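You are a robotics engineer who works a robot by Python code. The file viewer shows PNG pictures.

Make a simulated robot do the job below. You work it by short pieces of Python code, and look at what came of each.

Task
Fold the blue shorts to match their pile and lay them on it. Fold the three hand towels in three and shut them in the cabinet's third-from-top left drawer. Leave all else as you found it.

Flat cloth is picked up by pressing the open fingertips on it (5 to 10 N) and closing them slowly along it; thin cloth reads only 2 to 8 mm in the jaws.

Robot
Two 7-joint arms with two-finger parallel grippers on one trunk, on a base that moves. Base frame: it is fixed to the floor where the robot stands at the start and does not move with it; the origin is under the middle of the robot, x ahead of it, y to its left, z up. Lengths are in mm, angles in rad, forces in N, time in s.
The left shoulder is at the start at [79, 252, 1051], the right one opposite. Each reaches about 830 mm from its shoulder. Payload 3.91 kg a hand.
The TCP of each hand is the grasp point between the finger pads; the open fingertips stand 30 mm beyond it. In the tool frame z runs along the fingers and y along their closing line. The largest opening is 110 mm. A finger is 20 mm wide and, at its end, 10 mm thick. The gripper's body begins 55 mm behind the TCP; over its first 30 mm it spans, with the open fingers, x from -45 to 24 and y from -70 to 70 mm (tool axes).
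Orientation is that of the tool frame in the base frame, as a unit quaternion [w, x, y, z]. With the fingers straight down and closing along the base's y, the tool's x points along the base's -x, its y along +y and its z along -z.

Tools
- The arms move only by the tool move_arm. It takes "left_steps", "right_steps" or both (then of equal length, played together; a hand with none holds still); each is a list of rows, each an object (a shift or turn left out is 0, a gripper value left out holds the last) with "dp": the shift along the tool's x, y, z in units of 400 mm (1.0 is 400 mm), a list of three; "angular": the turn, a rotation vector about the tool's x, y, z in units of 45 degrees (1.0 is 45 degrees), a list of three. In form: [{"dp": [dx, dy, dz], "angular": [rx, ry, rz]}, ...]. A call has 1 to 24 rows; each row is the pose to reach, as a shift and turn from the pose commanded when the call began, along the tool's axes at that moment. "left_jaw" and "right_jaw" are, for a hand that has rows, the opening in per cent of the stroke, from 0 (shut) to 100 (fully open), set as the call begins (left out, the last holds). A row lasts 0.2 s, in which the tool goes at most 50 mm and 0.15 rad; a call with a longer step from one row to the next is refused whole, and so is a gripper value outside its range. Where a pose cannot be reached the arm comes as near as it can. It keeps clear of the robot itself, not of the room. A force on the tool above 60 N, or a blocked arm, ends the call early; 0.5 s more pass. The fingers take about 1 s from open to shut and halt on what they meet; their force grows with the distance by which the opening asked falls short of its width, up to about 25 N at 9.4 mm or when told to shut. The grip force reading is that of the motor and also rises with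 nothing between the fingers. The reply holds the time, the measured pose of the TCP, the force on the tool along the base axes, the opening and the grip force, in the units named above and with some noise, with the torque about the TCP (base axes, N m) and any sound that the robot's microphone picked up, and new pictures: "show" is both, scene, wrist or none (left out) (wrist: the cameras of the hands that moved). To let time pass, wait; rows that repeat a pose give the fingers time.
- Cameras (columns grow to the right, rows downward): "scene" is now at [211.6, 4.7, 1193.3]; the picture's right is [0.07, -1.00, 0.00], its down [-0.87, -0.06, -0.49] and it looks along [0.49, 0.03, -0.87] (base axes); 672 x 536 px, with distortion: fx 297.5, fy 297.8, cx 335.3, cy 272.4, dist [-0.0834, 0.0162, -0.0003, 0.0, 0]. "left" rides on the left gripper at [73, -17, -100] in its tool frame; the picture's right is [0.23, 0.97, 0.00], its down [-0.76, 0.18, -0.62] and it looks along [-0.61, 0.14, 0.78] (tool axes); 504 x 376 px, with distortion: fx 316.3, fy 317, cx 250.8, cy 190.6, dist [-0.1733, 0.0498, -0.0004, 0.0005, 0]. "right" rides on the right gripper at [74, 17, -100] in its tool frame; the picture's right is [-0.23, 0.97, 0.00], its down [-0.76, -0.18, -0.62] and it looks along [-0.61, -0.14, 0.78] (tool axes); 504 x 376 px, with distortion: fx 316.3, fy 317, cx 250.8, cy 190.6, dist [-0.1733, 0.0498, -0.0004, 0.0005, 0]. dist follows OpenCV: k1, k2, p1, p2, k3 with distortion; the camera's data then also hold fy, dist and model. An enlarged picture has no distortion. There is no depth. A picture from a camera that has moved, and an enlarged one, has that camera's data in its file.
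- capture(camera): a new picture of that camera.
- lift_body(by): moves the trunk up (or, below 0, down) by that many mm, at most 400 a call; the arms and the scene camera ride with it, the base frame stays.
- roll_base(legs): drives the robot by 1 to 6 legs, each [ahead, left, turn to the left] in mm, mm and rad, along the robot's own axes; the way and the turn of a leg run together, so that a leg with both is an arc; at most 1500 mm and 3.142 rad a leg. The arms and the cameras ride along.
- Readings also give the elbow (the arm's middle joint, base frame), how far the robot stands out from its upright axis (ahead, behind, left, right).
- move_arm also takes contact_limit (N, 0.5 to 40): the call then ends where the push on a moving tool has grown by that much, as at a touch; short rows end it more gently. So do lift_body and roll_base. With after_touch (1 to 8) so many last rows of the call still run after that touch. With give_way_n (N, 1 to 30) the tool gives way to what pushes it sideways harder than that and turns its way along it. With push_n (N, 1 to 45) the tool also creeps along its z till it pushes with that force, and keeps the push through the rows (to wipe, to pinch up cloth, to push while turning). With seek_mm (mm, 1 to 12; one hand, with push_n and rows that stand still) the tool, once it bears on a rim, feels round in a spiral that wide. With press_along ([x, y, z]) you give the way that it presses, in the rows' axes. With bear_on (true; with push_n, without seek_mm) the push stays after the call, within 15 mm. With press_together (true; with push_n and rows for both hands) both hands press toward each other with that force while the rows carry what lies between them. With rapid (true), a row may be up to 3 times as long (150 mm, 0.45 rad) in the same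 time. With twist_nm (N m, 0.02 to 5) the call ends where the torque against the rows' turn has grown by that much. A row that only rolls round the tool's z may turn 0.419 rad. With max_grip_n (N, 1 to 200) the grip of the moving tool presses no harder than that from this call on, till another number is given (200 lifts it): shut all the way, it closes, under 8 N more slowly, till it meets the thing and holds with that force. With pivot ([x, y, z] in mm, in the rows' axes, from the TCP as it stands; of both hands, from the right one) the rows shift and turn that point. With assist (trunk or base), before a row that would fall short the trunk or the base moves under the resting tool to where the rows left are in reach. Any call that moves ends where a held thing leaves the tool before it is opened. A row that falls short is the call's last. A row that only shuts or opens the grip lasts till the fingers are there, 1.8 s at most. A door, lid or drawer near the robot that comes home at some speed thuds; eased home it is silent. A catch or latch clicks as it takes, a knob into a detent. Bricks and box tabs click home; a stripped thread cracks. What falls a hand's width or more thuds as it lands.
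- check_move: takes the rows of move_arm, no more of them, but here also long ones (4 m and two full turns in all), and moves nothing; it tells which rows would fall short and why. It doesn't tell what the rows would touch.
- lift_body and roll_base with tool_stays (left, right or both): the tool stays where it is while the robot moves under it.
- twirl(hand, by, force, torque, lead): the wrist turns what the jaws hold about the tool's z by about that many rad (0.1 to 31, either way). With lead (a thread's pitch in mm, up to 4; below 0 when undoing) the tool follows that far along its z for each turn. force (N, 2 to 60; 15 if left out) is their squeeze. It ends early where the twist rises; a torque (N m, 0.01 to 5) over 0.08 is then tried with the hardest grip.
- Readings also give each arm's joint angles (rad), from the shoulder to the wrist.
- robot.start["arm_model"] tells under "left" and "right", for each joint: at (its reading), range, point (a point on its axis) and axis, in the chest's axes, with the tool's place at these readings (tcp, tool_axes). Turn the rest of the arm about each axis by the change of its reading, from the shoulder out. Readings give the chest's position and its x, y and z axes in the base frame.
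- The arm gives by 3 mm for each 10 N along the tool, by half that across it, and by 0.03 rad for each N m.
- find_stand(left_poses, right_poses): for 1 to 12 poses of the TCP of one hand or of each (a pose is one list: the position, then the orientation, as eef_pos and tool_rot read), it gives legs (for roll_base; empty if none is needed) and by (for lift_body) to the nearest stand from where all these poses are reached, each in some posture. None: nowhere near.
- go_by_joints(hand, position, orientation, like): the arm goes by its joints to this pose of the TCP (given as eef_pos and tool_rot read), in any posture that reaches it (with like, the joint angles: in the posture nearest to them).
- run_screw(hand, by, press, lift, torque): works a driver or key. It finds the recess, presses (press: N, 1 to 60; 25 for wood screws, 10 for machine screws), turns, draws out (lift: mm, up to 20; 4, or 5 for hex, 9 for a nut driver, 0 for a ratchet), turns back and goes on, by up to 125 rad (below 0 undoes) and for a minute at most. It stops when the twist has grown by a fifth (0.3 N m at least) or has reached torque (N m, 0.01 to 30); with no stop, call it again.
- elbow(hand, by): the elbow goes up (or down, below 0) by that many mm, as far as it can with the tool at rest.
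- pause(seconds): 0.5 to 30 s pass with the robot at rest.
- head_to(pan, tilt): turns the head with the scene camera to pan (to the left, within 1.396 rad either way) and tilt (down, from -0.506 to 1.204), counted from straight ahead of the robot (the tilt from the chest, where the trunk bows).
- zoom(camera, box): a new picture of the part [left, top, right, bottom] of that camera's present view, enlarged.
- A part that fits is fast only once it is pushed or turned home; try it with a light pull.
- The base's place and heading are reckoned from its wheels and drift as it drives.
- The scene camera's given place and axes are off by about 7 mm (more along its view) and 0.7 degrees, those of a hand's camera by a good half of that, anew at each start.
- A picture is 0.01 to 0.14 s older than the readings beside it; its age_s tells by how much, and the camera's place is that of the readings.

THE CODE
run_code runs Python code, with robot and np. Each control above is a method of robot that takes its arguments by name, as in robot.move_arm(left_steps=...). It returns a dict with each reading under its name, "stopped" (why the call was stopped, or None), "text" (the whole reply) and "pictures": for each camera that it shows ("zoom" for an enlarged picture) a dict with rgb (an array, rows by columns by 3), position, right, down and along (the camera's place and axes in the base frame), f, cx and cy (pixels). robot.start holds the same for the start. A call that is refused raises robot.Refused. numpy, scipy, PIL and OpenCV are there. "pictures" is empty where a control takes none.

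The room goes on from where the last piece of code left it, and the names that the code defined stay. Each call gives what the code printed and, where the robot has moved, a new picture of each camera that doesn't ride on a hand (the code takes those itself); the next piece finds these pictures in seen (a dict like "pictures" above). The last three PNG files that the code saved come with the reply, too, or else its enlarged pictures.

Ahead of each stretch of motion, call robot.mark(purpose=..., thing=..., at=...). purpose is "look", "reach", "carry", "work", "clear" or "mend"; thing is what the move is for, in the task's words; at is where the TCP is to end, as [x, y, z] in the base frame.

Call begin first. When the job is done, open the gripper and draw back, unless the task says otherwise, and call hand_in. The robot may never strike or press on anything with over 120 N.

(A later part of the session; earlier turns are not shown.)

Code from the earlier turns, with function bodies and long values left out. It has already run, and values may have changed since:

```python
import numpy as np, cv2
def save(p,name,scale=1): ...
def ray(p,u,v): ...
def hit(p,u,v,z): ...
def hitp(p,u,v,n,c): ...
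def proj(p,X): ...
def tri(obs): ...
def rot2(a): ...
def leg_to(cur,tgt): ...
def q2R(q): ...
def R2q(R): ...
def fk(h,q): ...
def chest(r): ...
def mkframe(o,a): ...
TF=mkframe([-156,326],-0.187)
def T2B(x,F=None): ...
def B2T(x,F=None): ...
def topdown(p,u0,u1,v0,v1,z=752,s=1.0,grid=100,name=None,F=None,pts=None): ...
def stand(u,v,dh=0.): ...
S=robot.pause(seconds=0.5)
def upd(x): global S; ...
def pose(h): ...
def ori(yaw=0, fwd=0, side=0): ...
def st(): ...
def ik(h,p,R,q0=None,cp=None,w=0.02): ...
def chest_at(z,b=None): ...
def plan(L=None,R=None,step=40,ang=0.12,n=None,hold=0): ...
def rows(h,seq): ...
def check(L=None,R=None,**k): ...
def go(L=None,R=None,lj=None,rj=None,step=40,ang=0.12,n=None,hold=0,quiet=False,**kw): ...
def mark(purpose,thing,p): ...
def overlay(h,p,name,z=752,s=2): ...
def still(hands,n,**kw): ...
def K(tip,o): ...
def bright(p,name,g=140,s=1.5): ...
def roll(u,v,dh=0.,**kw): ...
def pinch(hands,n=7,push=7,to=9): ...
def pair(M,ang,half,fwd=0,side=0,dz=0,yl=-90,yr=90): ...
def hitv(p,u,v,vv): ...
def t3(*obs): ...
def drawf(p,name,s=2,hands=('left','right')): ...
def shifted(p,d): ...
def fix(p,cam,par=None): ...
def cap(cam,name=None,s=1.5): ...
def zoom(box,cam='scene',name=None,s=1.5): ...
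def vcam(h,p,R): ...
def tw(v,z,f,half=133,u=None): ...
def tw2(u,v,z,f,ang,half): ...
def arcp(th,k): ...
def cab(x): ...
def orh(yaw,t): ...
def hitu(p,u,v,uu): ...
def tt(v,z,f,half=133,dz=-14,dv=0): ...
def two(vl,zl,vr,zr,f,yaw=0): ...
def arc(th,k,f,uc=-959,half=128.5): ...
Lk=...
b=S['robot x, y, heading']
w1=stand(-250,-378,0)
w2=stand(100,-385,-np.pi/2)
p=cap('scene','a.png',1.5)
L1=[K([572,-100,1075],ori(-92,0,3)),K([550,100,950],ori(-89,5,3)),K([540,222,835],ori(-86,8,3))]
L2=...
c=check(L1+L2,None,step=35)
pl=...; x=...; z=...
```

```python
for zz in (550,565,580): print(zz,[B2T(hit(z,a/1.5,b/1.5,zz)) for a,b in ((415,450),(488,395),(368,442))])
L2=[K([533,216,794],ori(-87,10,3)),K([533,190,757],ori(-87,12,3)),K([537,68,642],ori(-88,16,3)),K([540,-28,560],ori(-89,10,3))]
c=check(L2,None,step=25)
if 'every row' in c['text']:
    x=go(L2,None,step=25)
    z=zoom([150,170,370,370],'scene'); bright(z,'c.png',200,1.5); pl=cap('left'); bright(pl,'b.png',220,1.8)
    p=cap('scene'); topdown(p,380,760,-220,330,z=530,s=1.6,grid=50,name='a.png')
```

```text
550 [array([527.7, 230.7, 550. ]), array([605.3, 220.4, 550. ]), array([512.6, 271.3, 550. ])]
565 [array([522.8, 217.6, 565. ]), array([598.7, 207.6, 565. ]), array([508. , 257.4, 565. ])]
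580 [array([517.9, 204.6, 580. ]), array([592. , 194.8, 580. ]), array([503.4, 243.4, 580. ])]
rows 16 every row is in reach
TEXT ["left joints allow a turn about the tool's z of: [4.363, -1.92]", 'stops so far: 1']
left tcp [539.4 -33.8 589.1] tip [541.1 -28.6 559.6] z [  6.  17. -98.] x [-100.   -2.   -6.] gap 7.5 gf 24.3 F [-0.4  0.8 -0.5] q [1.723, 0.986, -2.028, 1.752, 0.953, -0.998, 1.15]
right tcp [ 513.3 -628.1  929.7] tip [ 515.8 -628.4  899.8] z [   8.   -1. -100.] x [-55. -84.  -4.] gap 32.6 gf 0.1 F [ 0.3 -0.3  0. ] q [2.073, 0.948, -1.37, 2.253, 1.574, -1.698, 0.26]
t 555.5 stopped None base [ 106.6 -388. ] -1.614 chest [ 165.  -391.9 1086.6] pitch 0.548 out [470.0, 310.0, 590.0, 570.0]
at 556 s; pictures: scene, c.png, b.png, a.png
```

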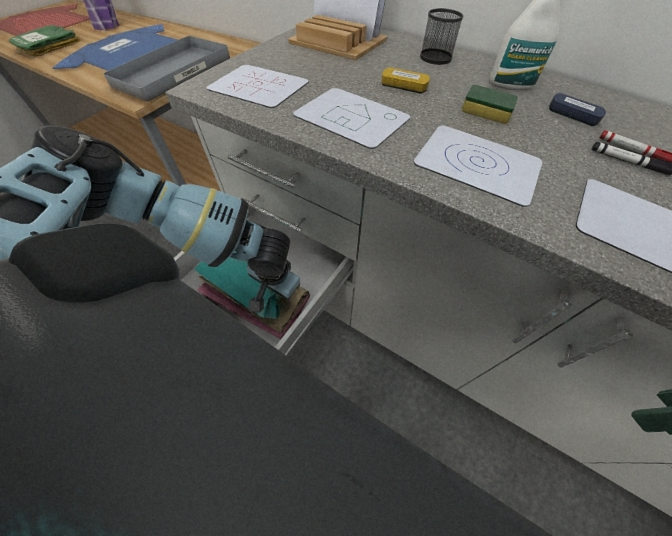

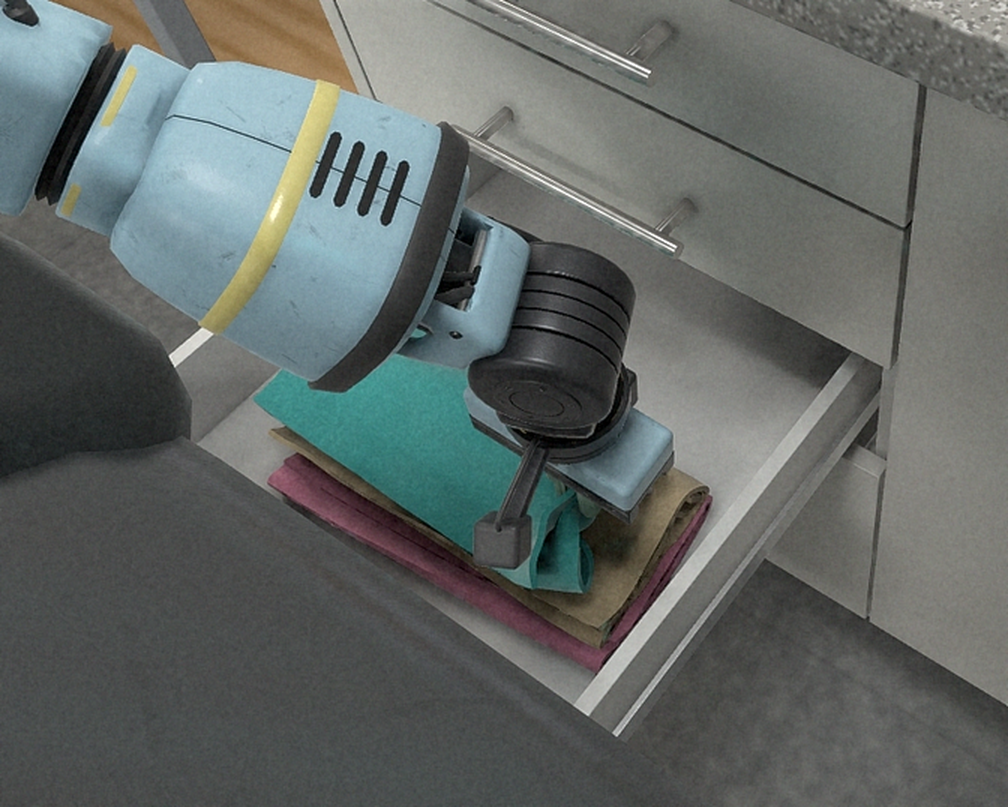

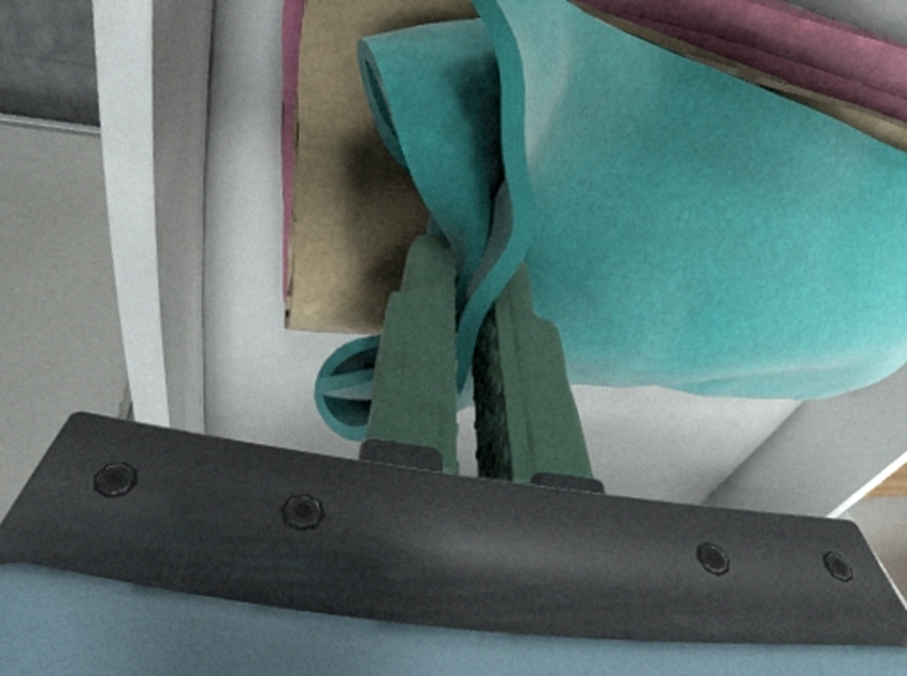

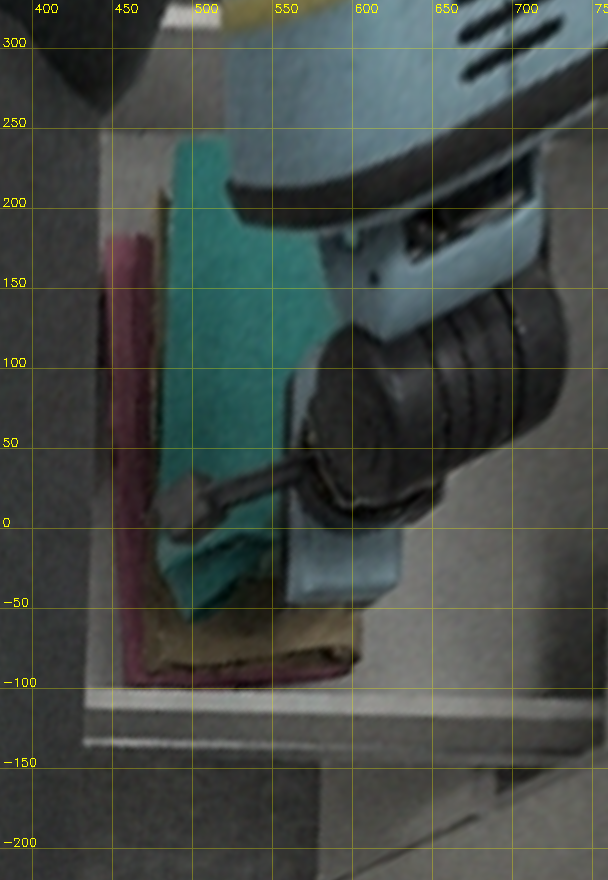

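```python
L3=[K([539,-48,548],ori(-89,9,3)),K([538,-56,532],ori(-89,6,3))]
L4=[K([538,-76,540],ori(-89,3,3)),K([537,-80,580],ori(-89,3,2)),K([520,-95,730],ori(-100,4,2)),K([500,-190,905],ori(-130,5))]
c=check(L3+L4,None,step=30)
if 'every row' in c['text']:
    x=go(L3,None,step=12,contact_limit=6)
    mark('clear','teal hand towel',L4[-1][0])
    x=still(['left'],2,left_jaw=32)
    x=go(L4[:2],None,step=16,quiet=True)
    x=go(L4[2:3],None,step=40)
    pl=cap('left'); bright(pl,'b.png',220,1.8)
    x=go(L4[3:],None,step=40)
    z=zoom([170,190,370,380],'scene'); bright(z,'c.png',200,1.5)
    p=cap('scene'); topdown(p,380,760,-220,330,z=530,s=1.6,grid=50,name='a.png')
```

```text
rows 16 every row is in reach
TEXT ["left joints allow a turn about the tool's z of: [4.363, -2.094]", 'stops so far: 1']
left tcp [536.7 -59.  562.2] tip [538.2 -55.9 532.4] z [  5.  10. -99.] x [-100.   -1.   -5.] gap 7.5 gf 23.2 F [-0.3  1.2 -0.3] q [1.651, 0.93, -2.002, 1.691, 0.962, -0.913, 1.15]
right tcp [ 513.5 -628.3  929.6] tip [ 515.9 -628.6  899.7] z [   8.   -1. -100.] x [-55. -84.  -4.] gap 32.6 gf 0.0 F [ 0.4 -0.2  0. ] q [2.073, 0.948, -1.37, 2.253, 1.574, -1.7, 0.26]
t 557.6 stopped None base [ 106.6 -388. ] -1.615 chest [ 165.3 -392.  1086.6] pitch 0.548 out [470.0, 310.0, 580.0, 570.0]
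TEXT ['stops so far: 1']
TEXT ["left joints allow a turn about the tool's z of: [4.363, -1.92]", 'stops so far: 1']
TEXT ["left joints allow a turn about the tool's z of: [4.014, -1.92]", 'stops so far: 1']
left tcp [517.6 -96.8 759.4] tip [518.9 -94.7 729.5] z [   4.    7. -100.] x [-99.  17.  -3.] gap 35.4 gf 0.0 F [ 0.2  0.5 -0.3] q [2.033, 1.148, -1.918, 2.21, 1.21, -1.302, 1.011]
right tcp [ 513.5 -628.3  929.6] tip [ 515.9 -628.6  899.7] z [   8.   -1. -100.] x [-55. -84.  -4.] gap 32.6 gf 0.0 F [ 0.4 -0.5  0.1] q [2.073, 0.948, -1.37, 2.253, 1.574, -1.7, 0.26]
t 561.3 stopped None base [ 106.6 -388. ] -1.615 chest [ 165.3 -392.  1086.4] pitch 0.548 out [470.0, 310.0, 610.0, 570.0]
TEXT ["left joints allow a turn about the tool's z of: [3.665, -2.269]", 'stops so far: 1']
left tcp [ 501.  -193.1  934.9] tip [ 500.7 -190.4  905. ] z [  -1.    9. -100.] x [-76.  64.   6.] gap 35.4 gf 0.0 F [ 0.   0.4 -0.5] q [2.353, 0.895, -1.66, 2.29, 1.738, -1.635, 0.726]
right tcp [ 513.6 -628.3  929.5] tip [ 516.  -628.5  899.6] z [   8.   -1. -100.] x [-55. -84.  -4.] gap 32.6 gf 0.1 F [ 0.1 -0.5  0.1] q [2.075, 0.948, -1.37, 2.253, 1.576, -1.7, 0.26]
t 562.9 stopped None base [ 106.6 -388. ] -1.614 chest [ 165.3 -392.1 1086.2] pitch 0.548 out [470.0, 310.0, 560.0, 570.0]
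at 563 s; pictures: scene, b.png, c.png, a.png
```

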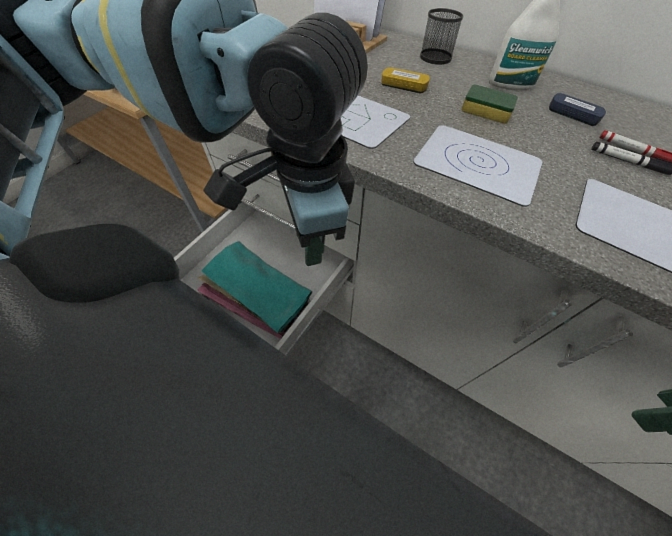

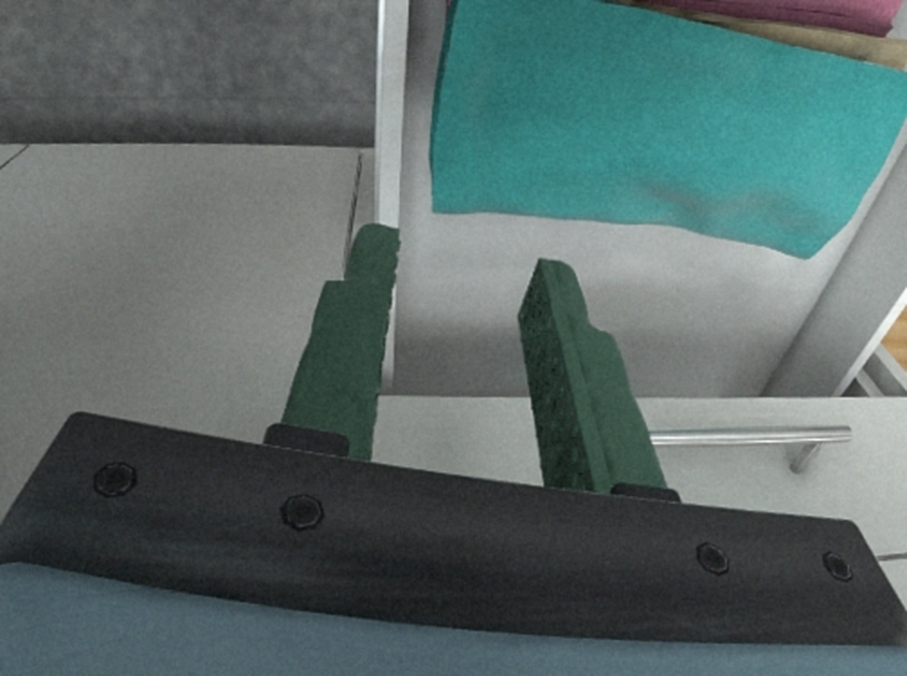

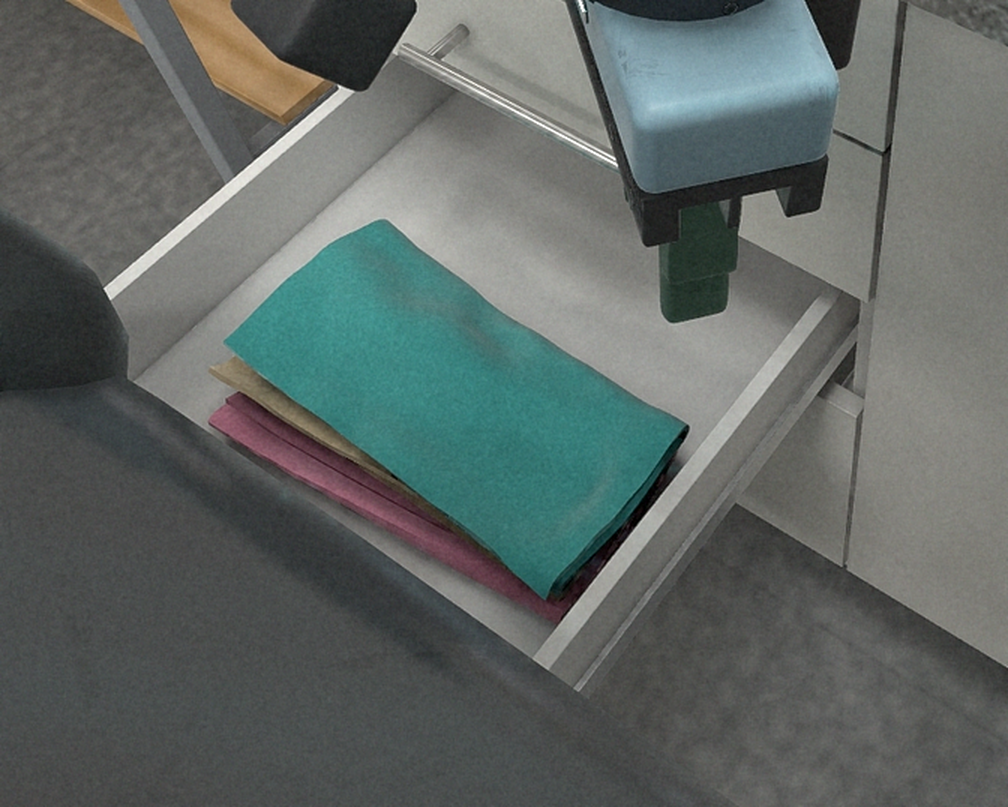

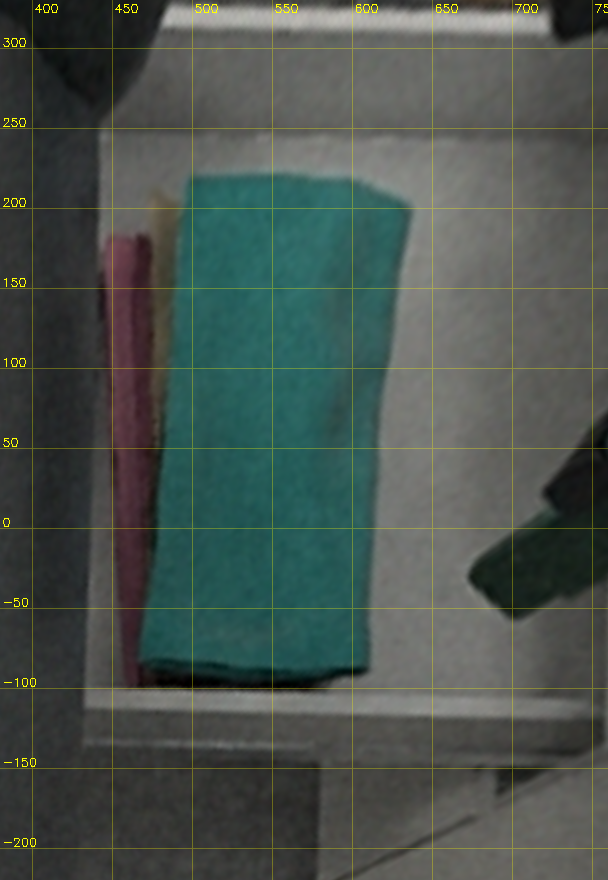

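```python
print('far crease',t3((z,386/1.5,220/1.5),(pl,807/1.8,258/1.8)))
print('near crease',t3((z,688/1.5,425/1.5),(pl,433/1.8,212/1.8)))
print('hump',t3((z,333/1.5,241/1.5),(pl,850/1.8,220/1.8)))
print('h2 far end',t3((z,399/1.5,50/1.5),(pl,851/1.8,435/1.8)))
print('front2 bottom',[hitu(pl,a/1.8,b/1.8,728) for a,b in ((450,397),(800,398))])
z2=zoom([255,265,325,340],'scene'); bright(z2,'a.png',150,1.5)
pr=cap('right','b.png',1.5); pl2=cap('left','c.png',1.5)
print(S['left_elbow'],B2T(S['left_elbow']),B2T(S['right_elbow']))
```

```text
far crease (array([695.4, 293.8, 407.1]), [0.2, 0.2])
near crease (array([604.6, -93. , 533.3]), [4.0, 4.0])
hump (array([634.1, 284.8, 446.6]), [3.0, 3.0])
h2 far end (array([713.7, 214.6, 625. ]), [3.2, 3.2])
front2 bottom [array([728. , -78.1, 567.6]), array([728. , 202.8, 573. ])]
[282.7, 334.0, 1127.1] [ 429.6   89.4 1127.1] [ 378.4 -907.6 1072.1]
at 563 s; pictures: a.png, b.png, c.png
```

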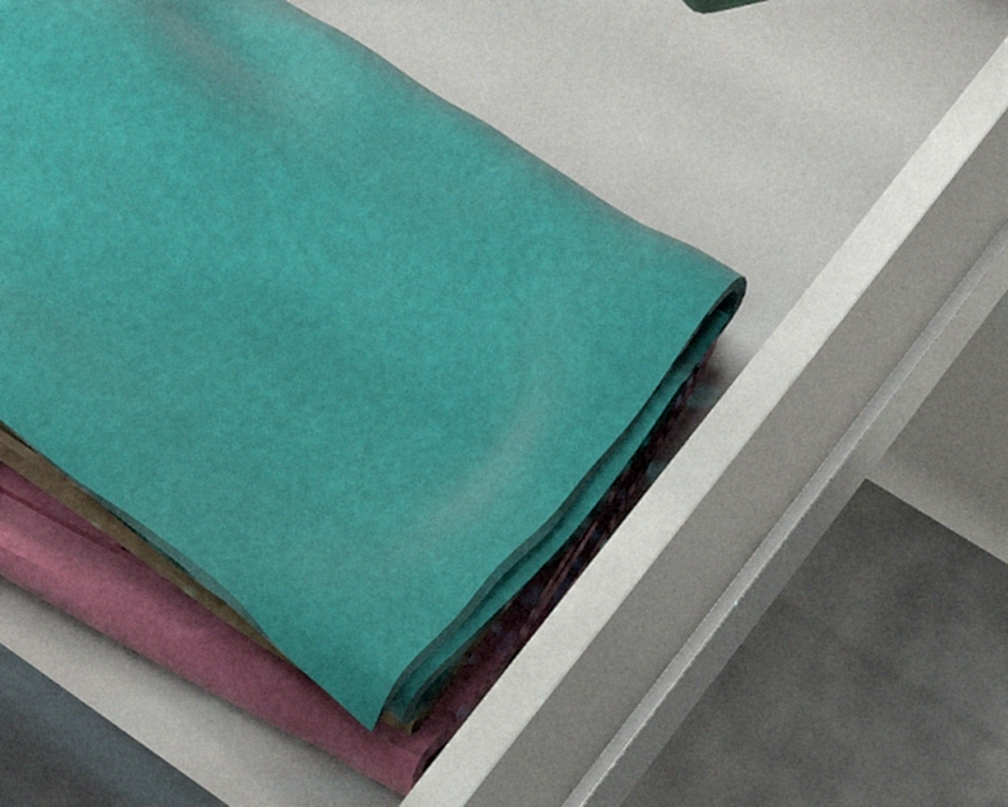

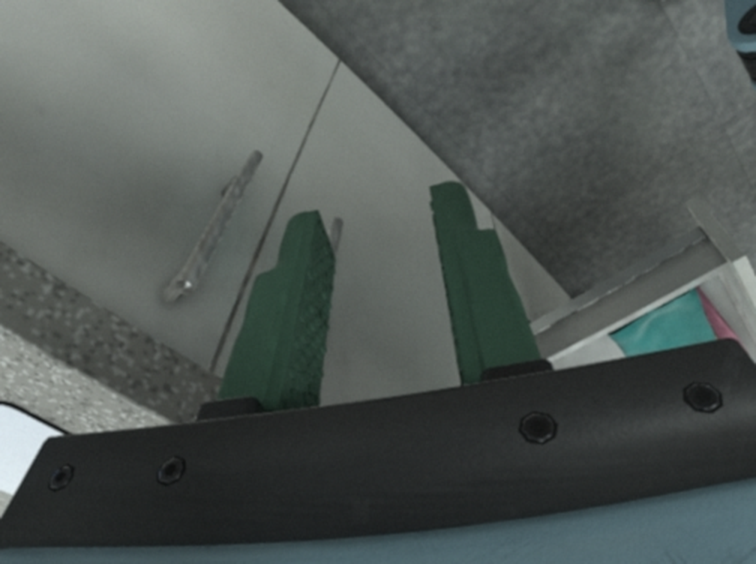

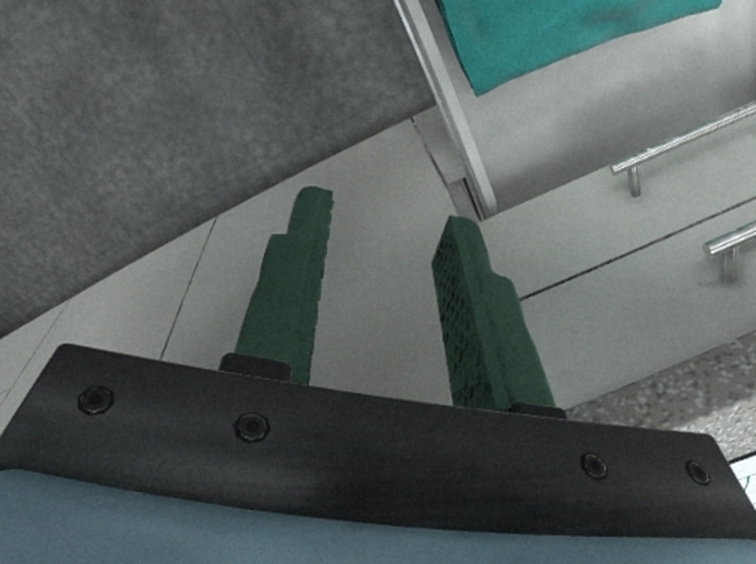

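```python
print('far crease',t3((pl2,720/1.5,6/1.5),(pl,807/1.8,258/1.8)))
print('near crease',t3((pl2,476/1.5,96/1.5),(pl,433/1.8,212/1.8)))
print('near crease 3',t3((pl2,476/1.5,96/1.5),(pl,433/1.8,212/1.8),(z,688/1.5,425/1.5)))
print('h2 near end',t3((pl2,613/1.5,169/1.5),(p,452/1.5,344/1.5)))
print('front2 bottom',[hitu(pl2,a/1.5,b/1.5,728) for a,b in ((483,219),(600,178))])
print('wall top',t3((pl2,490/1.5,212/1.5),(z,832/1.5,292/1.5)))
for v in (200,210,220): print(v,hitv(z,386/1.5,220/1.5,v),hitv(pl,807/1.8,258/1.8,v),hitv(z,333/1.5,241/1.5,v+8))
print('front panel corner', [B2T(hit(pr,748/1.5,257/1.5,zz)) for zz in (570,580)])
```

```text
far crease (array([623.8, 185. , 530.2]), [1.8, 1.8])
near crease (array([590.3, -96.5, 550.3]), [2.2, 2.2])
near crease 3 (array([595.5, -96.6, 546.6]), [5.2, 2.9, 7.0])
h2 near end (array([657.7, -35.8, 692.1]), [6.4, 6.4])
front2 bottom [array([ 728. , -143.1,  545. ]), array([728. ,  -6.8, 573.2])]
wall top (array([ 704.5, -136.9,  591.6]), [7.3, 7.3])
200 [639.  200.  525.2] [635.5 200.  511.6] [597.7 208.  539.1]
210 [644.9 210.  512.6] [641.9 210.  500.4] [602.9 218.  527. ]
220 [650.9 220.  500. ] [648.3 220.  489.3] [608.  228.  514.8]
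front panel corner [array([ 386.8, -152.2,  570. ]), array([ 388.2, -163.8,  580. ])]
at 563 s; pictures: none, as the robot has not moved
```

```python
for yaw,t in [(-180,-66),(-170,-66),(-180,-55)]:
    oH=orh(yaw,t); bar=np.array([365,70,511.])
    pre=(bar-75*oH[:,2],oH); g=(bar-10*oH[:,2],oH); e=(g[0]+[330,0,0],oH)
    L=[K([370,-60,830],orh(-150,-22)),K([305,45,640],orh(yaw,t+14)),pre,g,e]
    print(yaw,t,end=' '); c=check(L,None,step=40)
```

```text
-180 -66 rows 25 left hand would fall short: row 2, 3, 4, 5, 6, 7, 8, 9, 10, 11, 12, 13, 14, 15, 16, 17, 18, 19, 20, 21 (row 2: joint 4 at its end (1 is at the shoulder); short by 28.0 mm and 0.07 rad; another posture of the arm reaches the last pose; with assist the robot looks for a place from which the rows are in reach)
-170 -66 rows 24 left hand would fall short: row 2, 3, 4, 5, 6, 7, 8, 9, 10, 11, 12, 13, 14, 15, 16, 17, 18, 19, 20, 21 (row 2: joint 4 at its end (1 is at the shoulder); short by 30.0 mm and 0.07 rad; another posture of the arm reaches the last pose; with assist the robot looks for a place from which the rows are in reach)
-180 -55 rows 24 left hand would fall short: row 2, 3, 4, 5, 6, 7, 8, 9, 10, 11, 12, 13, 14, 15, 16, 17, 18, 19, 20, 21 (row 2: joint 4 at its end (1 is at the shoulder); short by 30.0 mm and 0.07 rad; another posture of the arm reaches the last pose; with assist the robot looks for a place from which the rows are in reach)
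at 563 s; pictures: scene
```

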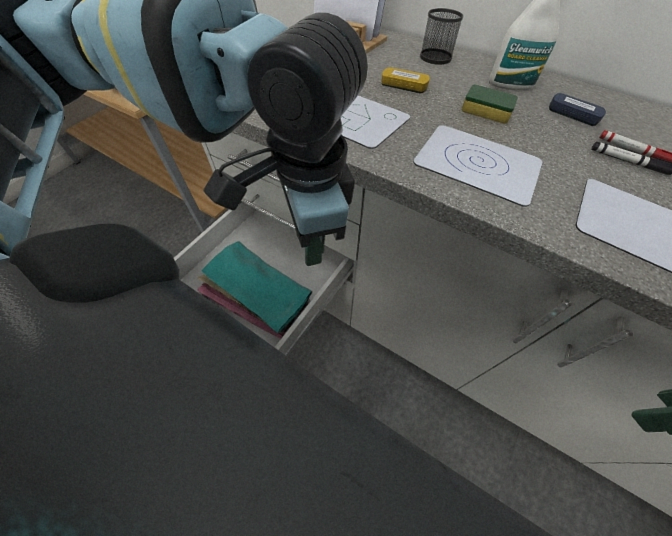

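```python
for yaw,t in [(-180,-62),(-180,-50),(-165,-55),(-195,-55)]:
    oH=orh(yaw,t); bar=np.array([365,75,511.])
    pre=(bar-70*oH[:,2],oH); g=(bar-10*oH[:,2],oH); e=(g[0]+[330,0,0],oH)
    L=[K([490,30,830],orh(-150,-5)),K([375,110,700],orh(-165,-12)),K([318,95,600],orh(yaw,-33)),pre,g,e]
    print(yaw,t,end=' '); c=check(L,None,step=40)
```

```text
-180 -62 rows 29 every row is in reach
-180 -50 rows 27 every row is in reach
-165 -55 rows 28 every row is in reach
-195 -55 rows 30 left hand would fall short: row 14, 15, 16, 17, 18, 19, 20, 21, 22, 23, 24 (row 14: joint 2, 3 at its end (1 is at the shoulder); short by 20.0 mm and 0.105 rad; another posture of the arm reaches the last pose; with assist the robot looks for a place from which the rows are in reach)
at 563 s; pictures: scene
```

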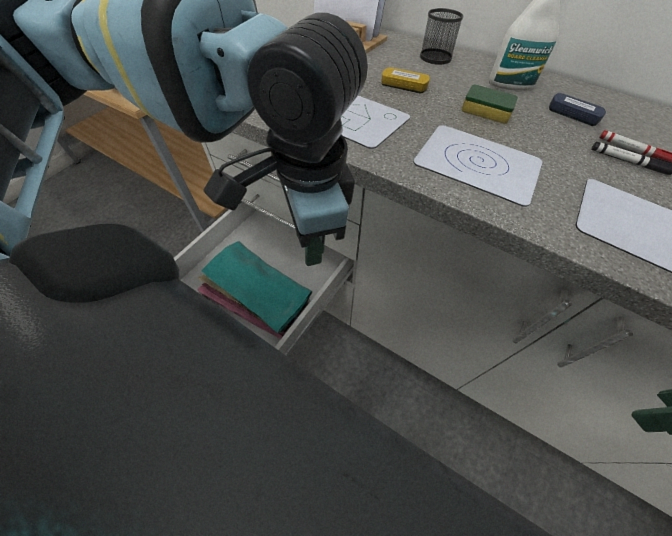

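```python
oH=orh(-177,-55); bar=np.array([365,75,511.])
pre=(bar-70*oH[:,2],oH); g=(bar-10*oH[:,2],oH); e=(g[0]+[330,0,0],oH)
L=[K([490,30,830],orh(-150,-5)),K([375,110,700],orh(-165,-12)),K([318,95,600],orh(-177,-33)),pre,g,e]
pl_=plan(L,None,step=40)['left']; q=np.array(S['left_joint angles']); c_,C_=chest(S)
for i,(pp,RR) in enumerate(pl_):
    q,e1,e2=ik('left',pp,RR,q); pts=fk('left',q)[2]
    if i%2==0: print(i,np.round(pp),'elbow',np.round(B2T(c_+C_@pts[3])),'wrist',np.round(B2T(c_+C_@pts[5])),np.round(q,2),round(e1,1))
```

```text
0 [ 501. -146.  928.] elbow [ 390.  126. 1115.] wrist [ 500. -162. 1118.] [ 2.4  1.1 -1.7  2.3  1.7 -1.6  0.6] 0.0
2 [498. -63. 907.] elbow [ 308.  172. 1092.] wrist [ 491.  -77. 1096.] [ 2.3  1.4 -1.7  2.3  1.6 -1.6  0.2] 0.0
4 [492.   3. 877.] elbow [ 242.  189. 1075.] wrist [ 480.   -8. 1067.] [ 2.3  1.6 -1.8  2.3  1.5 -1.5 -0.2] 0.0
6 [477.  50. 841.] elbow [ 192.  193. 1067.] wrist [ 458.   41. 1030.] [ 2.2  1.7 -1.8  2.3  1.4 -1.4 -0.5] 0.0
8 [425.  90. 788.] elbow [ 120.  185. 1064.] wrist [396.  80. 975.] [ 2.1  1.9 -1.9  2.3  1.2 -1.2 -0.7] 0.0
10 [370. 108. 730.] elbow [  73.  171. 1069.] wrist [332.  98. 916.] [ 2.   2.1 -2.1  2.3  1.  -0.9 -0.8] 0.0
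12 [322. 103. 672.] elbow [  14.  139. 1042.] wrist [248.  93. 846.] [ 2.2  2.2 -2.5  2.2  0.6 -0.6 -0.9] 0.0
14 [302.  92. 617.] elbow [ 185.  193. 1061.] wrist [192.  86. 772.] [ 1.5  1.7 -2.5  2.1 -1.  -0.7  0.9] 0.0
16 [305.  75. 572.] elbow [259. 170. 972.] wrist [162.  68. 697.] [ 1.2  1.3 -2.5  1.9 -1.1 -1.3  1.1] 0.0
18 [337.  74. 523.] elbow [281. 138. 915.] wrist [182.  66. 632.] [ 1.1  1.1 -2.4  1.6 -1.  -1.4  1.3] 0.0
20 [409.  75. 517.] elbow [303. 135. 923.] wrist [254.  66. 626.] [ 1.2  1.1 -2.4  1.6 -1.  -1.2  1.2] 0.0
22 [482.  75. 517.] elbow [327. 128. 928.] wrist [327.  66. 626.] [ 1.4  1.  -2.4  1.5 -0.9 -1.   1.2] 0.0
24 [560.  75. 517.] elbow [354. 111. 927.] wrist [404.  66. 626.] [ 1.4  1.  -2.3  1.3 -0.8 -0.9  1.3] 0.0
26 [643.  75. 517.] elbow [385.  82. 916.] wrist [487.  66. 626.] [ 1.5  0.8 -2.3  1.1 -0.8 -0.7  1.3] 0.0
at 563 s; pictures: none, as the robot has not moved
```

```python
mark('reach','third-from-top left drawer',g[0])
Lk=[K([490,30,830],orh(-150,-5)),K([375,105,705],orh(-165,-14)),K([312,85,600],orh(-177,-40))]
c=check(Lk+[pre,g,e],None,step=40)
if 'every row' in c['text']:
    x=go(Lk,None,lj=50,step=35)
    pA=cap('left','a.png',2); print(B2T(S['left_elbow']))
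```

```text
rows 28 every row is in reach
TEXT ["left joints allow a turn about the tool's z of: [3.84, -1.92]", 'stops so far: 1']
left tcp [294.2  83.6 621.2] tip [313.5  84.6 598.3] z [ 64.   3. -76.] x [ -5. 100.  -1.] gap 55.4 gf 0.0 F [-0.   0.7 -0.4] q [1.47, 1.597, -2.578, 2.066, -1.093, -0.922, 0.97]
right tcp [ 513.4 -628.4  929.7] tip [ 515.8 -628.7  899.8] z [   8.   -1. -100.] x [-55. -84.  -4.] gap 32.6 gf 0.1 F [ 0.4 -0.2 -0.1] q [2.068, 0.948, -1.363, 2.253, 1.573, -1.703, 0.26]
t 568.2 stopped None base [ 106.5 -388.1] -1.614 chest [ 165.  -392.2 1086.7] pitch 0.547 out [470.0, 310.0, 650.0, 570.0]
[ 198.6  192.3 1051.9]
at 568 s; pictures: scene, a.png
```

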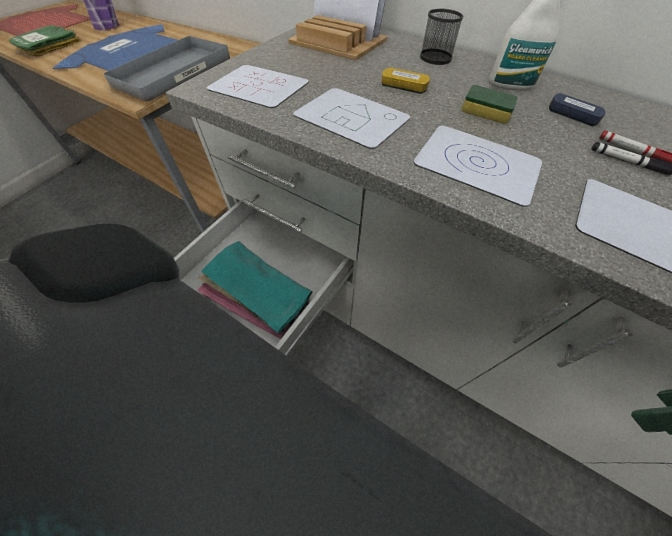

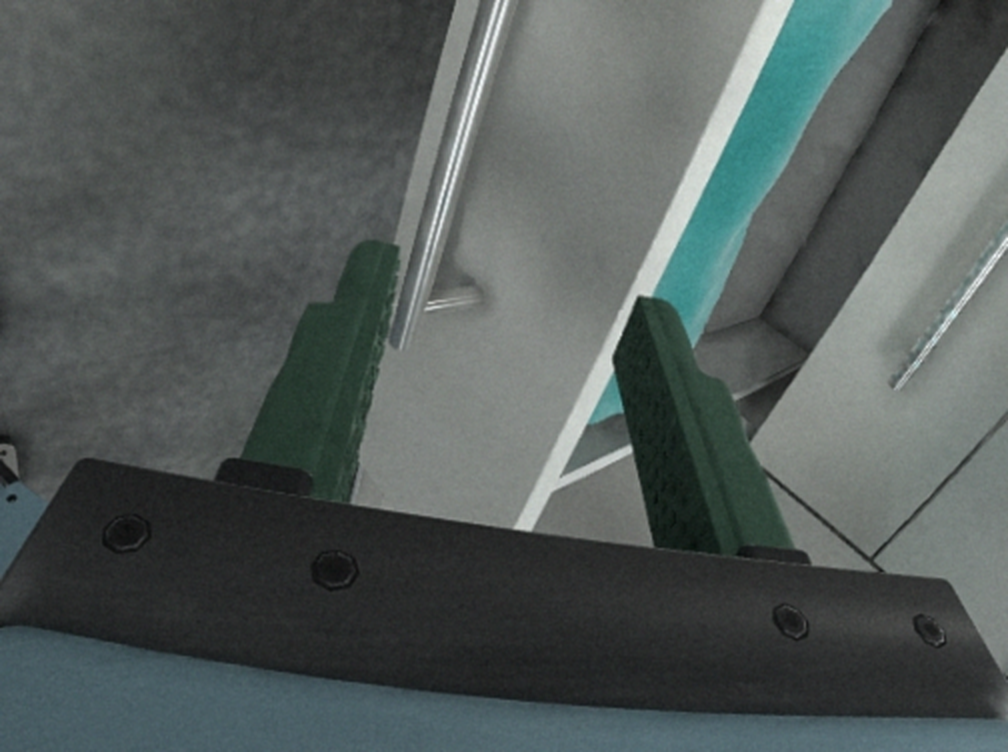

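```python
for q_ in [(397,348),(450,180),(503,5)]: print([B2T(hit(pA,q_[0]/2,q_[1]/2,zz)) for zz in (505,511,517)])
print('h2 near',B2T(hit(pA,897/2,388/2,654)))
b_=B2T(hit(pA,450/2,180/2,511)); bar=np.array([b_[0],72,511.])
oH=orh(-179,-55); pre=(bar-68*oH[:,2],oH)
x=go([pre],None,step=25)
pB=cap('left','a.png',2)
```

```text
[array([358. ,  -2.1, 505. ]), array([353.2,   3. , 511. ]), array([348.4,   8.1, 517. ])]
[array([365.8,  75. , 505. ]), array([360.8,  77.6, 511. ]), array([355.7,  80.1, 517. ])]
[array([370., 140., 505.]), array([364.8, 140.4, 511. ]), array([359.6, 140.8, 517. ])]
h2 near [571.3  28.3 654. ]
TEXT ["left joints allow a turn about the tool's z of: [4.189, -1.745]", 'stops so far: 1']
left tcp [305.5  71.4 550. ] tip [330.2  71.9 532.9] z [ 82.   1. -57.] x [ -1. 100.   0.] gap 55.4 gf 0.1 F [-0.2  1.  -0.3] q [1.035, 1.171, -2.37, 1.693, -1.134, -1.391, 1.194]
right tcp [ 513.4 -628.4  929.7] tip [ 515.8 -628.7  899.8] z [   8.   -1. -100.] x [-55. -84.  -4.] gap 32.6 gf 0.0 F [ 0.3 -0.6  0. ] q [2.07, 0.948, -1.361, 2.253, 1.574, -1.703, 0.26]
t 569.3 stopped None base [ 106.6 -388. ] -1.614 chest [ 165.5 -392.  1086.1] pitch 0.548 out [470.0, 310.0, 620.0, 570.0]
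at 569 s; pictures: scene, a.png
```

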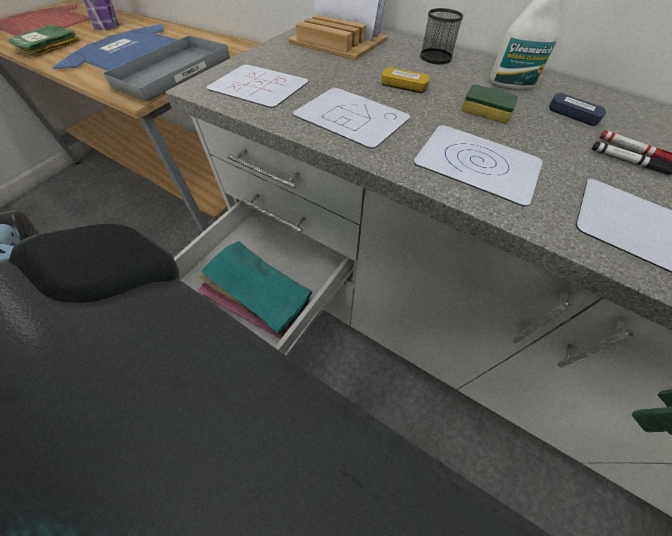

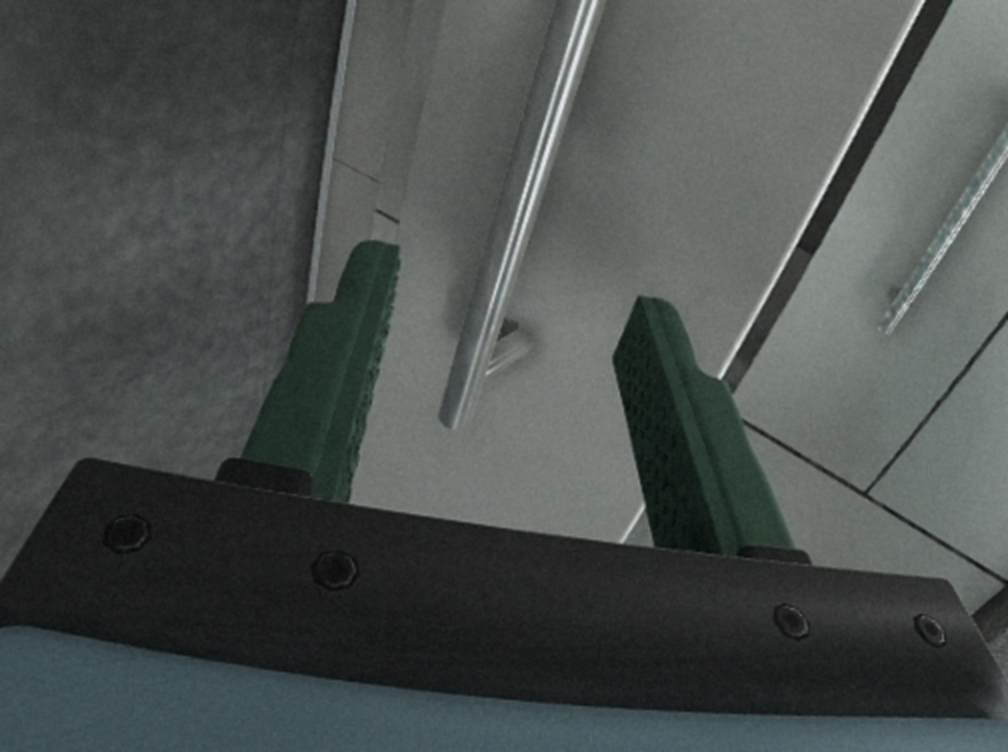

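```python
print('bar end',t3((pA,397/2,348/2),(pB,450/2,426/2)))
print('post root',t3((pA,478/2,295/2),(pB,527/2,341/2)))
def plane(p,a,b):
    o,r1=ray(p,*a); _,r2=ray(p,*b); n=np.cross(r1,r2); n/=np.linalg.norm(n); return n,n@o
n1,d1=plane(pA,(398/2,345/2),(503/2,5/2)); n2,d2=plane(pB,(451/2,420/2),(578/2,5/2))
nv=TF['R'][:,1]
for v in (0,72,140):
    X=np.linalg.solve(np.array([n1,n2,nv]),np.array([d1,d2,nv@TF['o']+v])); print(v,B2T(X))
print('h2 end',t3((pA,897/2,388/2),(pB,886/2,332/2)))
print('gap corner',t3((pA,873/2,559/2),(pB,867/2,493/2)))
```

```text
bar end (array([352.8,   3.7, 511.6]), [0.2, 0.2])
post root (array([389.1,  25.1, 513.4]), [0.1, 0.1])
0 [352.9  -0.  511.1]
72 [358.3  72.  511.9]
140 [363.4 140.  512.6]
h2 end (array([680. ,  -9.4, 644.1]), [0.1, 0.1])
gap corner (array([ 714.1, -150.1,  707.4]), [0.1, 0.1])
at 569 s; pictures: none, as the robot has not moved
```

```python
oH=orh(-182,-56); bar=np.array([360,97,512.]); g=(bar-14*oH[:,2],oH); ax=np.array([0.9992,-0.04,0])
c=check([g,(g[0]+335*ax,oH)],None,step=30)
if 'every row' in c['text']:
    mark('reach','third-from-top left drawer',g[0])
    x=go([(bar-45*oH[:,2],oH),g],None,lj=28,step=18,quiet=True)
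    x=still(['left'],1,left_jaw=0); st()
    pl=cap('left','a.png',1.5)
```

```text
rows 14 every row is in reach
TEXT ["left joints allow a turn about the tool's z of: [4.363, -1.745]", 'stops so far: 1']
TEXT ['stops so far: 1']
left tcp [349.2  97.5 520.4] tip [374.1  96.7 503.7] z [ 83.  -3. -56.] x [  4. 100.   1.] gap 11.7 gf 24.8 F [1.5 0.5 2. ] q [0.922, 1.161, -2.128, 1.487, -1.236, -1.201, 1.283]
right tcp [ 513.5 -628.6  929.6] tip [ 515.9 -628.9  899.7] z [   8.   -1. -100.] x [-55. -84.  -4.] gap 32.6 gf 0.0 F [ 0.2 -0.5  0. ] q [2.068, 0.948, -1.363, 2.253, 1.573, -1.703, 0.26]
t 571.0 stopped None base [ 106.6 -388. ] -1.615 chest [ 165.3 -392.2 1086.7] pitch 0.548 out [470.0, 310.0, 620.0, 570.0]
at 571 s; pictures: scene, a.png
```

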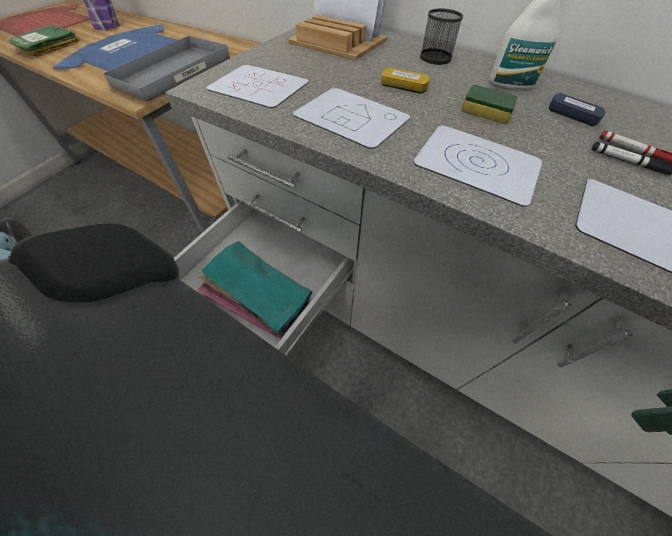

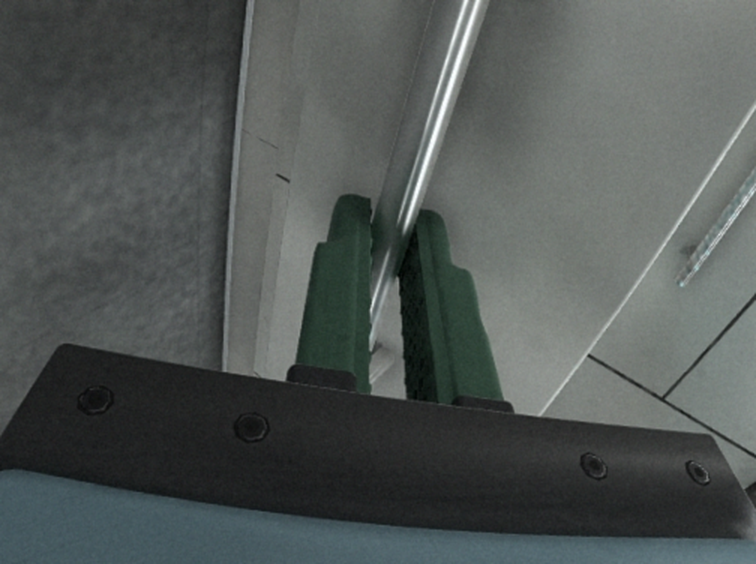

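```python
p0,R0=pose('left'); P0=p0.copy()
mark('work','third-from-top left drawer',p0+327*ax)
x=go([(p0+200*ax,R0)],None,step=20,give_way_n=6)
z=zoom([170,180,380,370],'scene'); bright(z,'a.png',200,1.5); pr=cap('right','b.png',1.5)
```

```text
TEXT ["left joints allow a turn about the tool's z of: [4.363, -1.745]", 'stops so far: 1']
left tcp [546.6  91.4 520.1] tip [571.5  90.6 503.3] z [ 83.  -3. -56.] x [  4. 100.   1.] gap 11.7 gf 25.1 F [-1.1  2.4  5.3] q [1.171, 1.073, -1.929, 1.307, -1.152, -0.733, 1.248]
right tcp [ 513.3 -628.6  929.6] tip [ 515.7 -628.9  899.7] z [   8.   -1. -100.] x [-55. -84.  -4.] gap 32.6 gf 0.1 F [ 0.4 -0.3  0. ] q [2.068, 0.948, -1.363, 2.253, 1.573, -1.703, 0.26]
t 573.6 stopped None base [ 106.7 -388. ] -1.615 chest [ 165.1 -392.3 1086.7] pitch 0.548 out [470.0, 310.0, 600.0, 570.0]
at 574 s; pictures: scene, a.png, b.png
```

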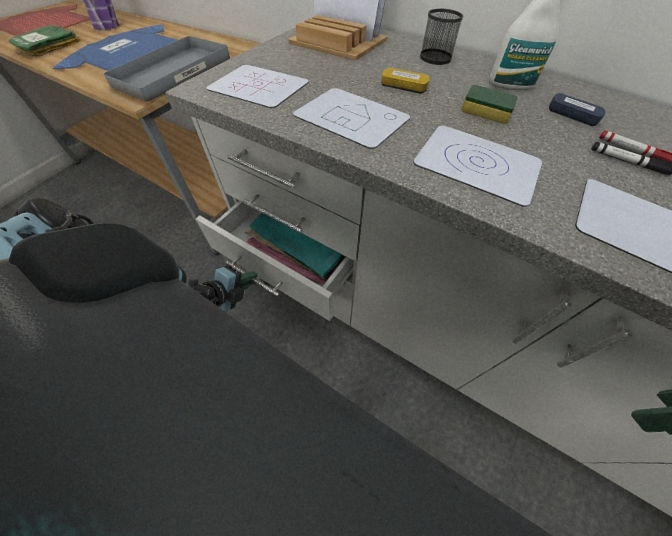

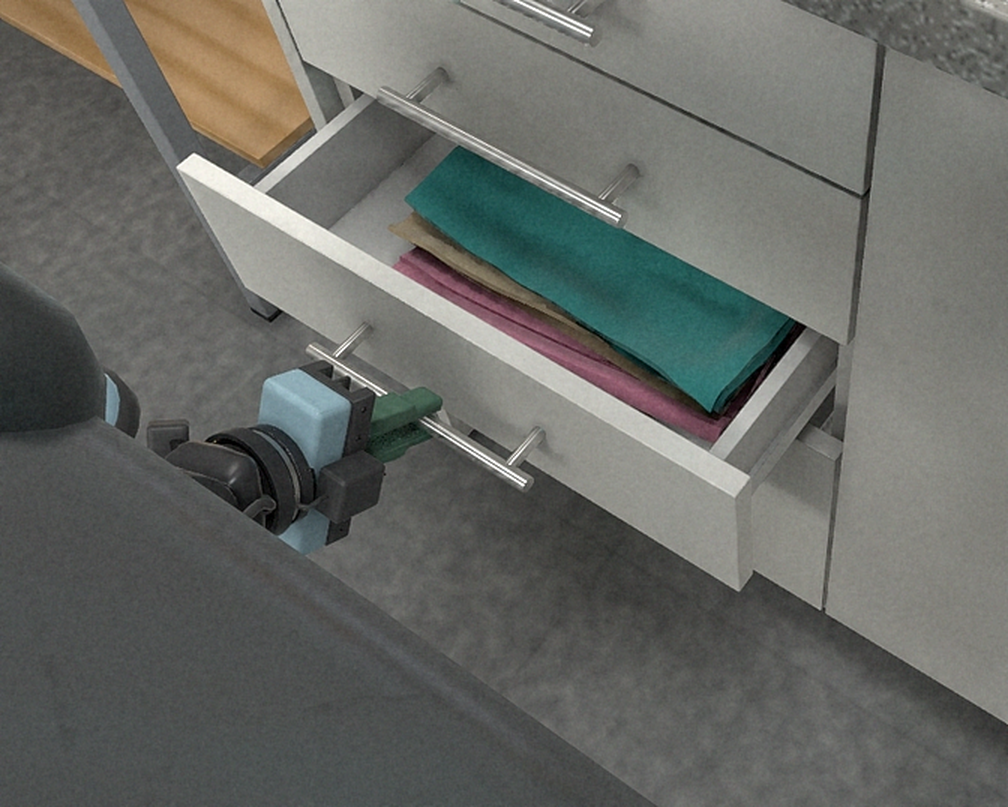

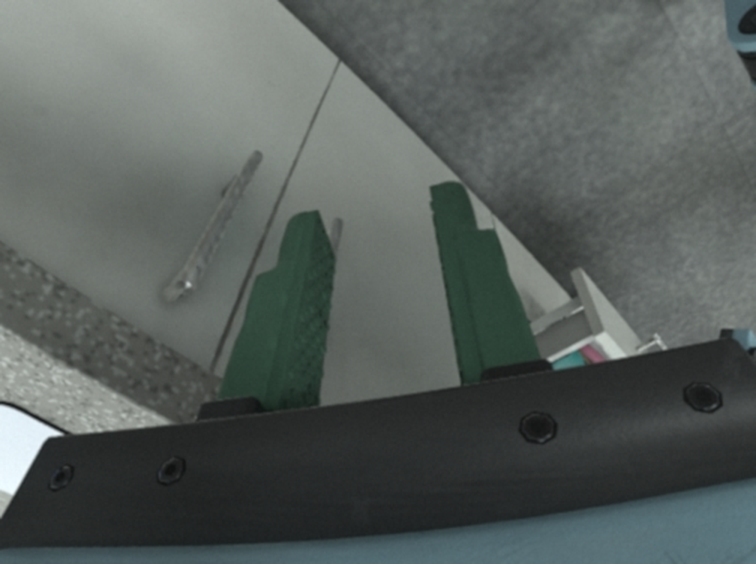

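```python
p0,R0=pose('left'); ax=np.array([0.9994,-0.033,0])
x=go([(p0+108*ax,R0)],None,step=18,give_way_n=6)
p0,R0=pose('left'); print('travel',p0-P0)
x=go([(p0+34*ax,R0)],None,step=4,contact_limit=12)
print('travel',pose('left')[0]-P0)
z=zoom([190,160,390,350],'scene'); bright(z,'a.png',200,1.5); pl=cap('left','b.png',1.5)
```

```text
TEXT ["left joints allow a turn about the tool's z of: [4.538, -1.571]", 'stops so far: 1']
left tcp [655.6  88.2 520.3] tip [680.5  87.4 503.5] z [ 83.  -3. -56.] x [  4. 100.   1.] gap 11.7 gf 25.2 F [-1.2  2.3  4. ] q [1.265, 0.895, -1.848, 0.991, -1.236, -0.499, 1.389]
right tcp [ 513.3 -628.4  929.8] tip [ 515.7 -628.7  899.9] z [   8.   -1. -100.] x [-55. -84.  -4.] gap 32.6 gf 0.1 F [ 0.  -0.2  0. ] q [2.068, 0.948, -1.363, 2.253, 1.573, -1.703, 0.26]
t 575.3 stopped None base [ 106.7 -388. ] -1.615 chest [ 165.3 -392.  1086.7] pitch 0.547 out [560.0, 310.0, 600.0, 570.0]
travel [306.5  -9.3  -0.1]
STOPPED stopped in row 8 (left hand): the force on the tool changed by as much as was asked; the commanded pose now lies on the row's line, as far along as the tool got
TEXT ["left joints allow a turn about the tool's z of: [4.538, -1.571]", 'heard: click', 'stops so far: 1', "stopped in row 8 (left hand): the force on the tool changed by as much as was asked; the commanded pose now lies on the row's line, as far along as the tool got"]
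off target left [-15.1   0.5   0. ] 0.002
left tcp [674.5  87.6 520.3] tip [699.3  86.9 503.5] z [ 83.  -3. -56.] x [  4. 100.   1.] gap 11.7 gf 24.8 F [-1.2  0.9  4.5] q [1.278, 0.85, -1.836, 0.911, -1.285, -0.457, 1.45]
right tcp [ 513.1 -628.7  929.8] tip [ 515.5 -628.9  899.9] z [   8.   -1. -100.] x [-55. -84.  -4.] gap 32.6 gf 0.0 F [ 0.  -0.1 -0.1] q [2.068, 0.948, -1.363, 2.253, 1.573, -1.703, 0.26]
t 577.4 stopped stopped in row 8 (left hand): the force on the tool changed by as much as was asked; the commanded pose now lies on the row's line, as far along as the tool got base [ 106.7 -388. ] -1.615 chest [ 165.2 -392.1 1086.7] pitch 0.547 out [580.0, 310.0, 600.0, 570.0]
travel [325.3  -9.9  -0.1]
at 577 s; pictures: scene, a.png, b.png
```

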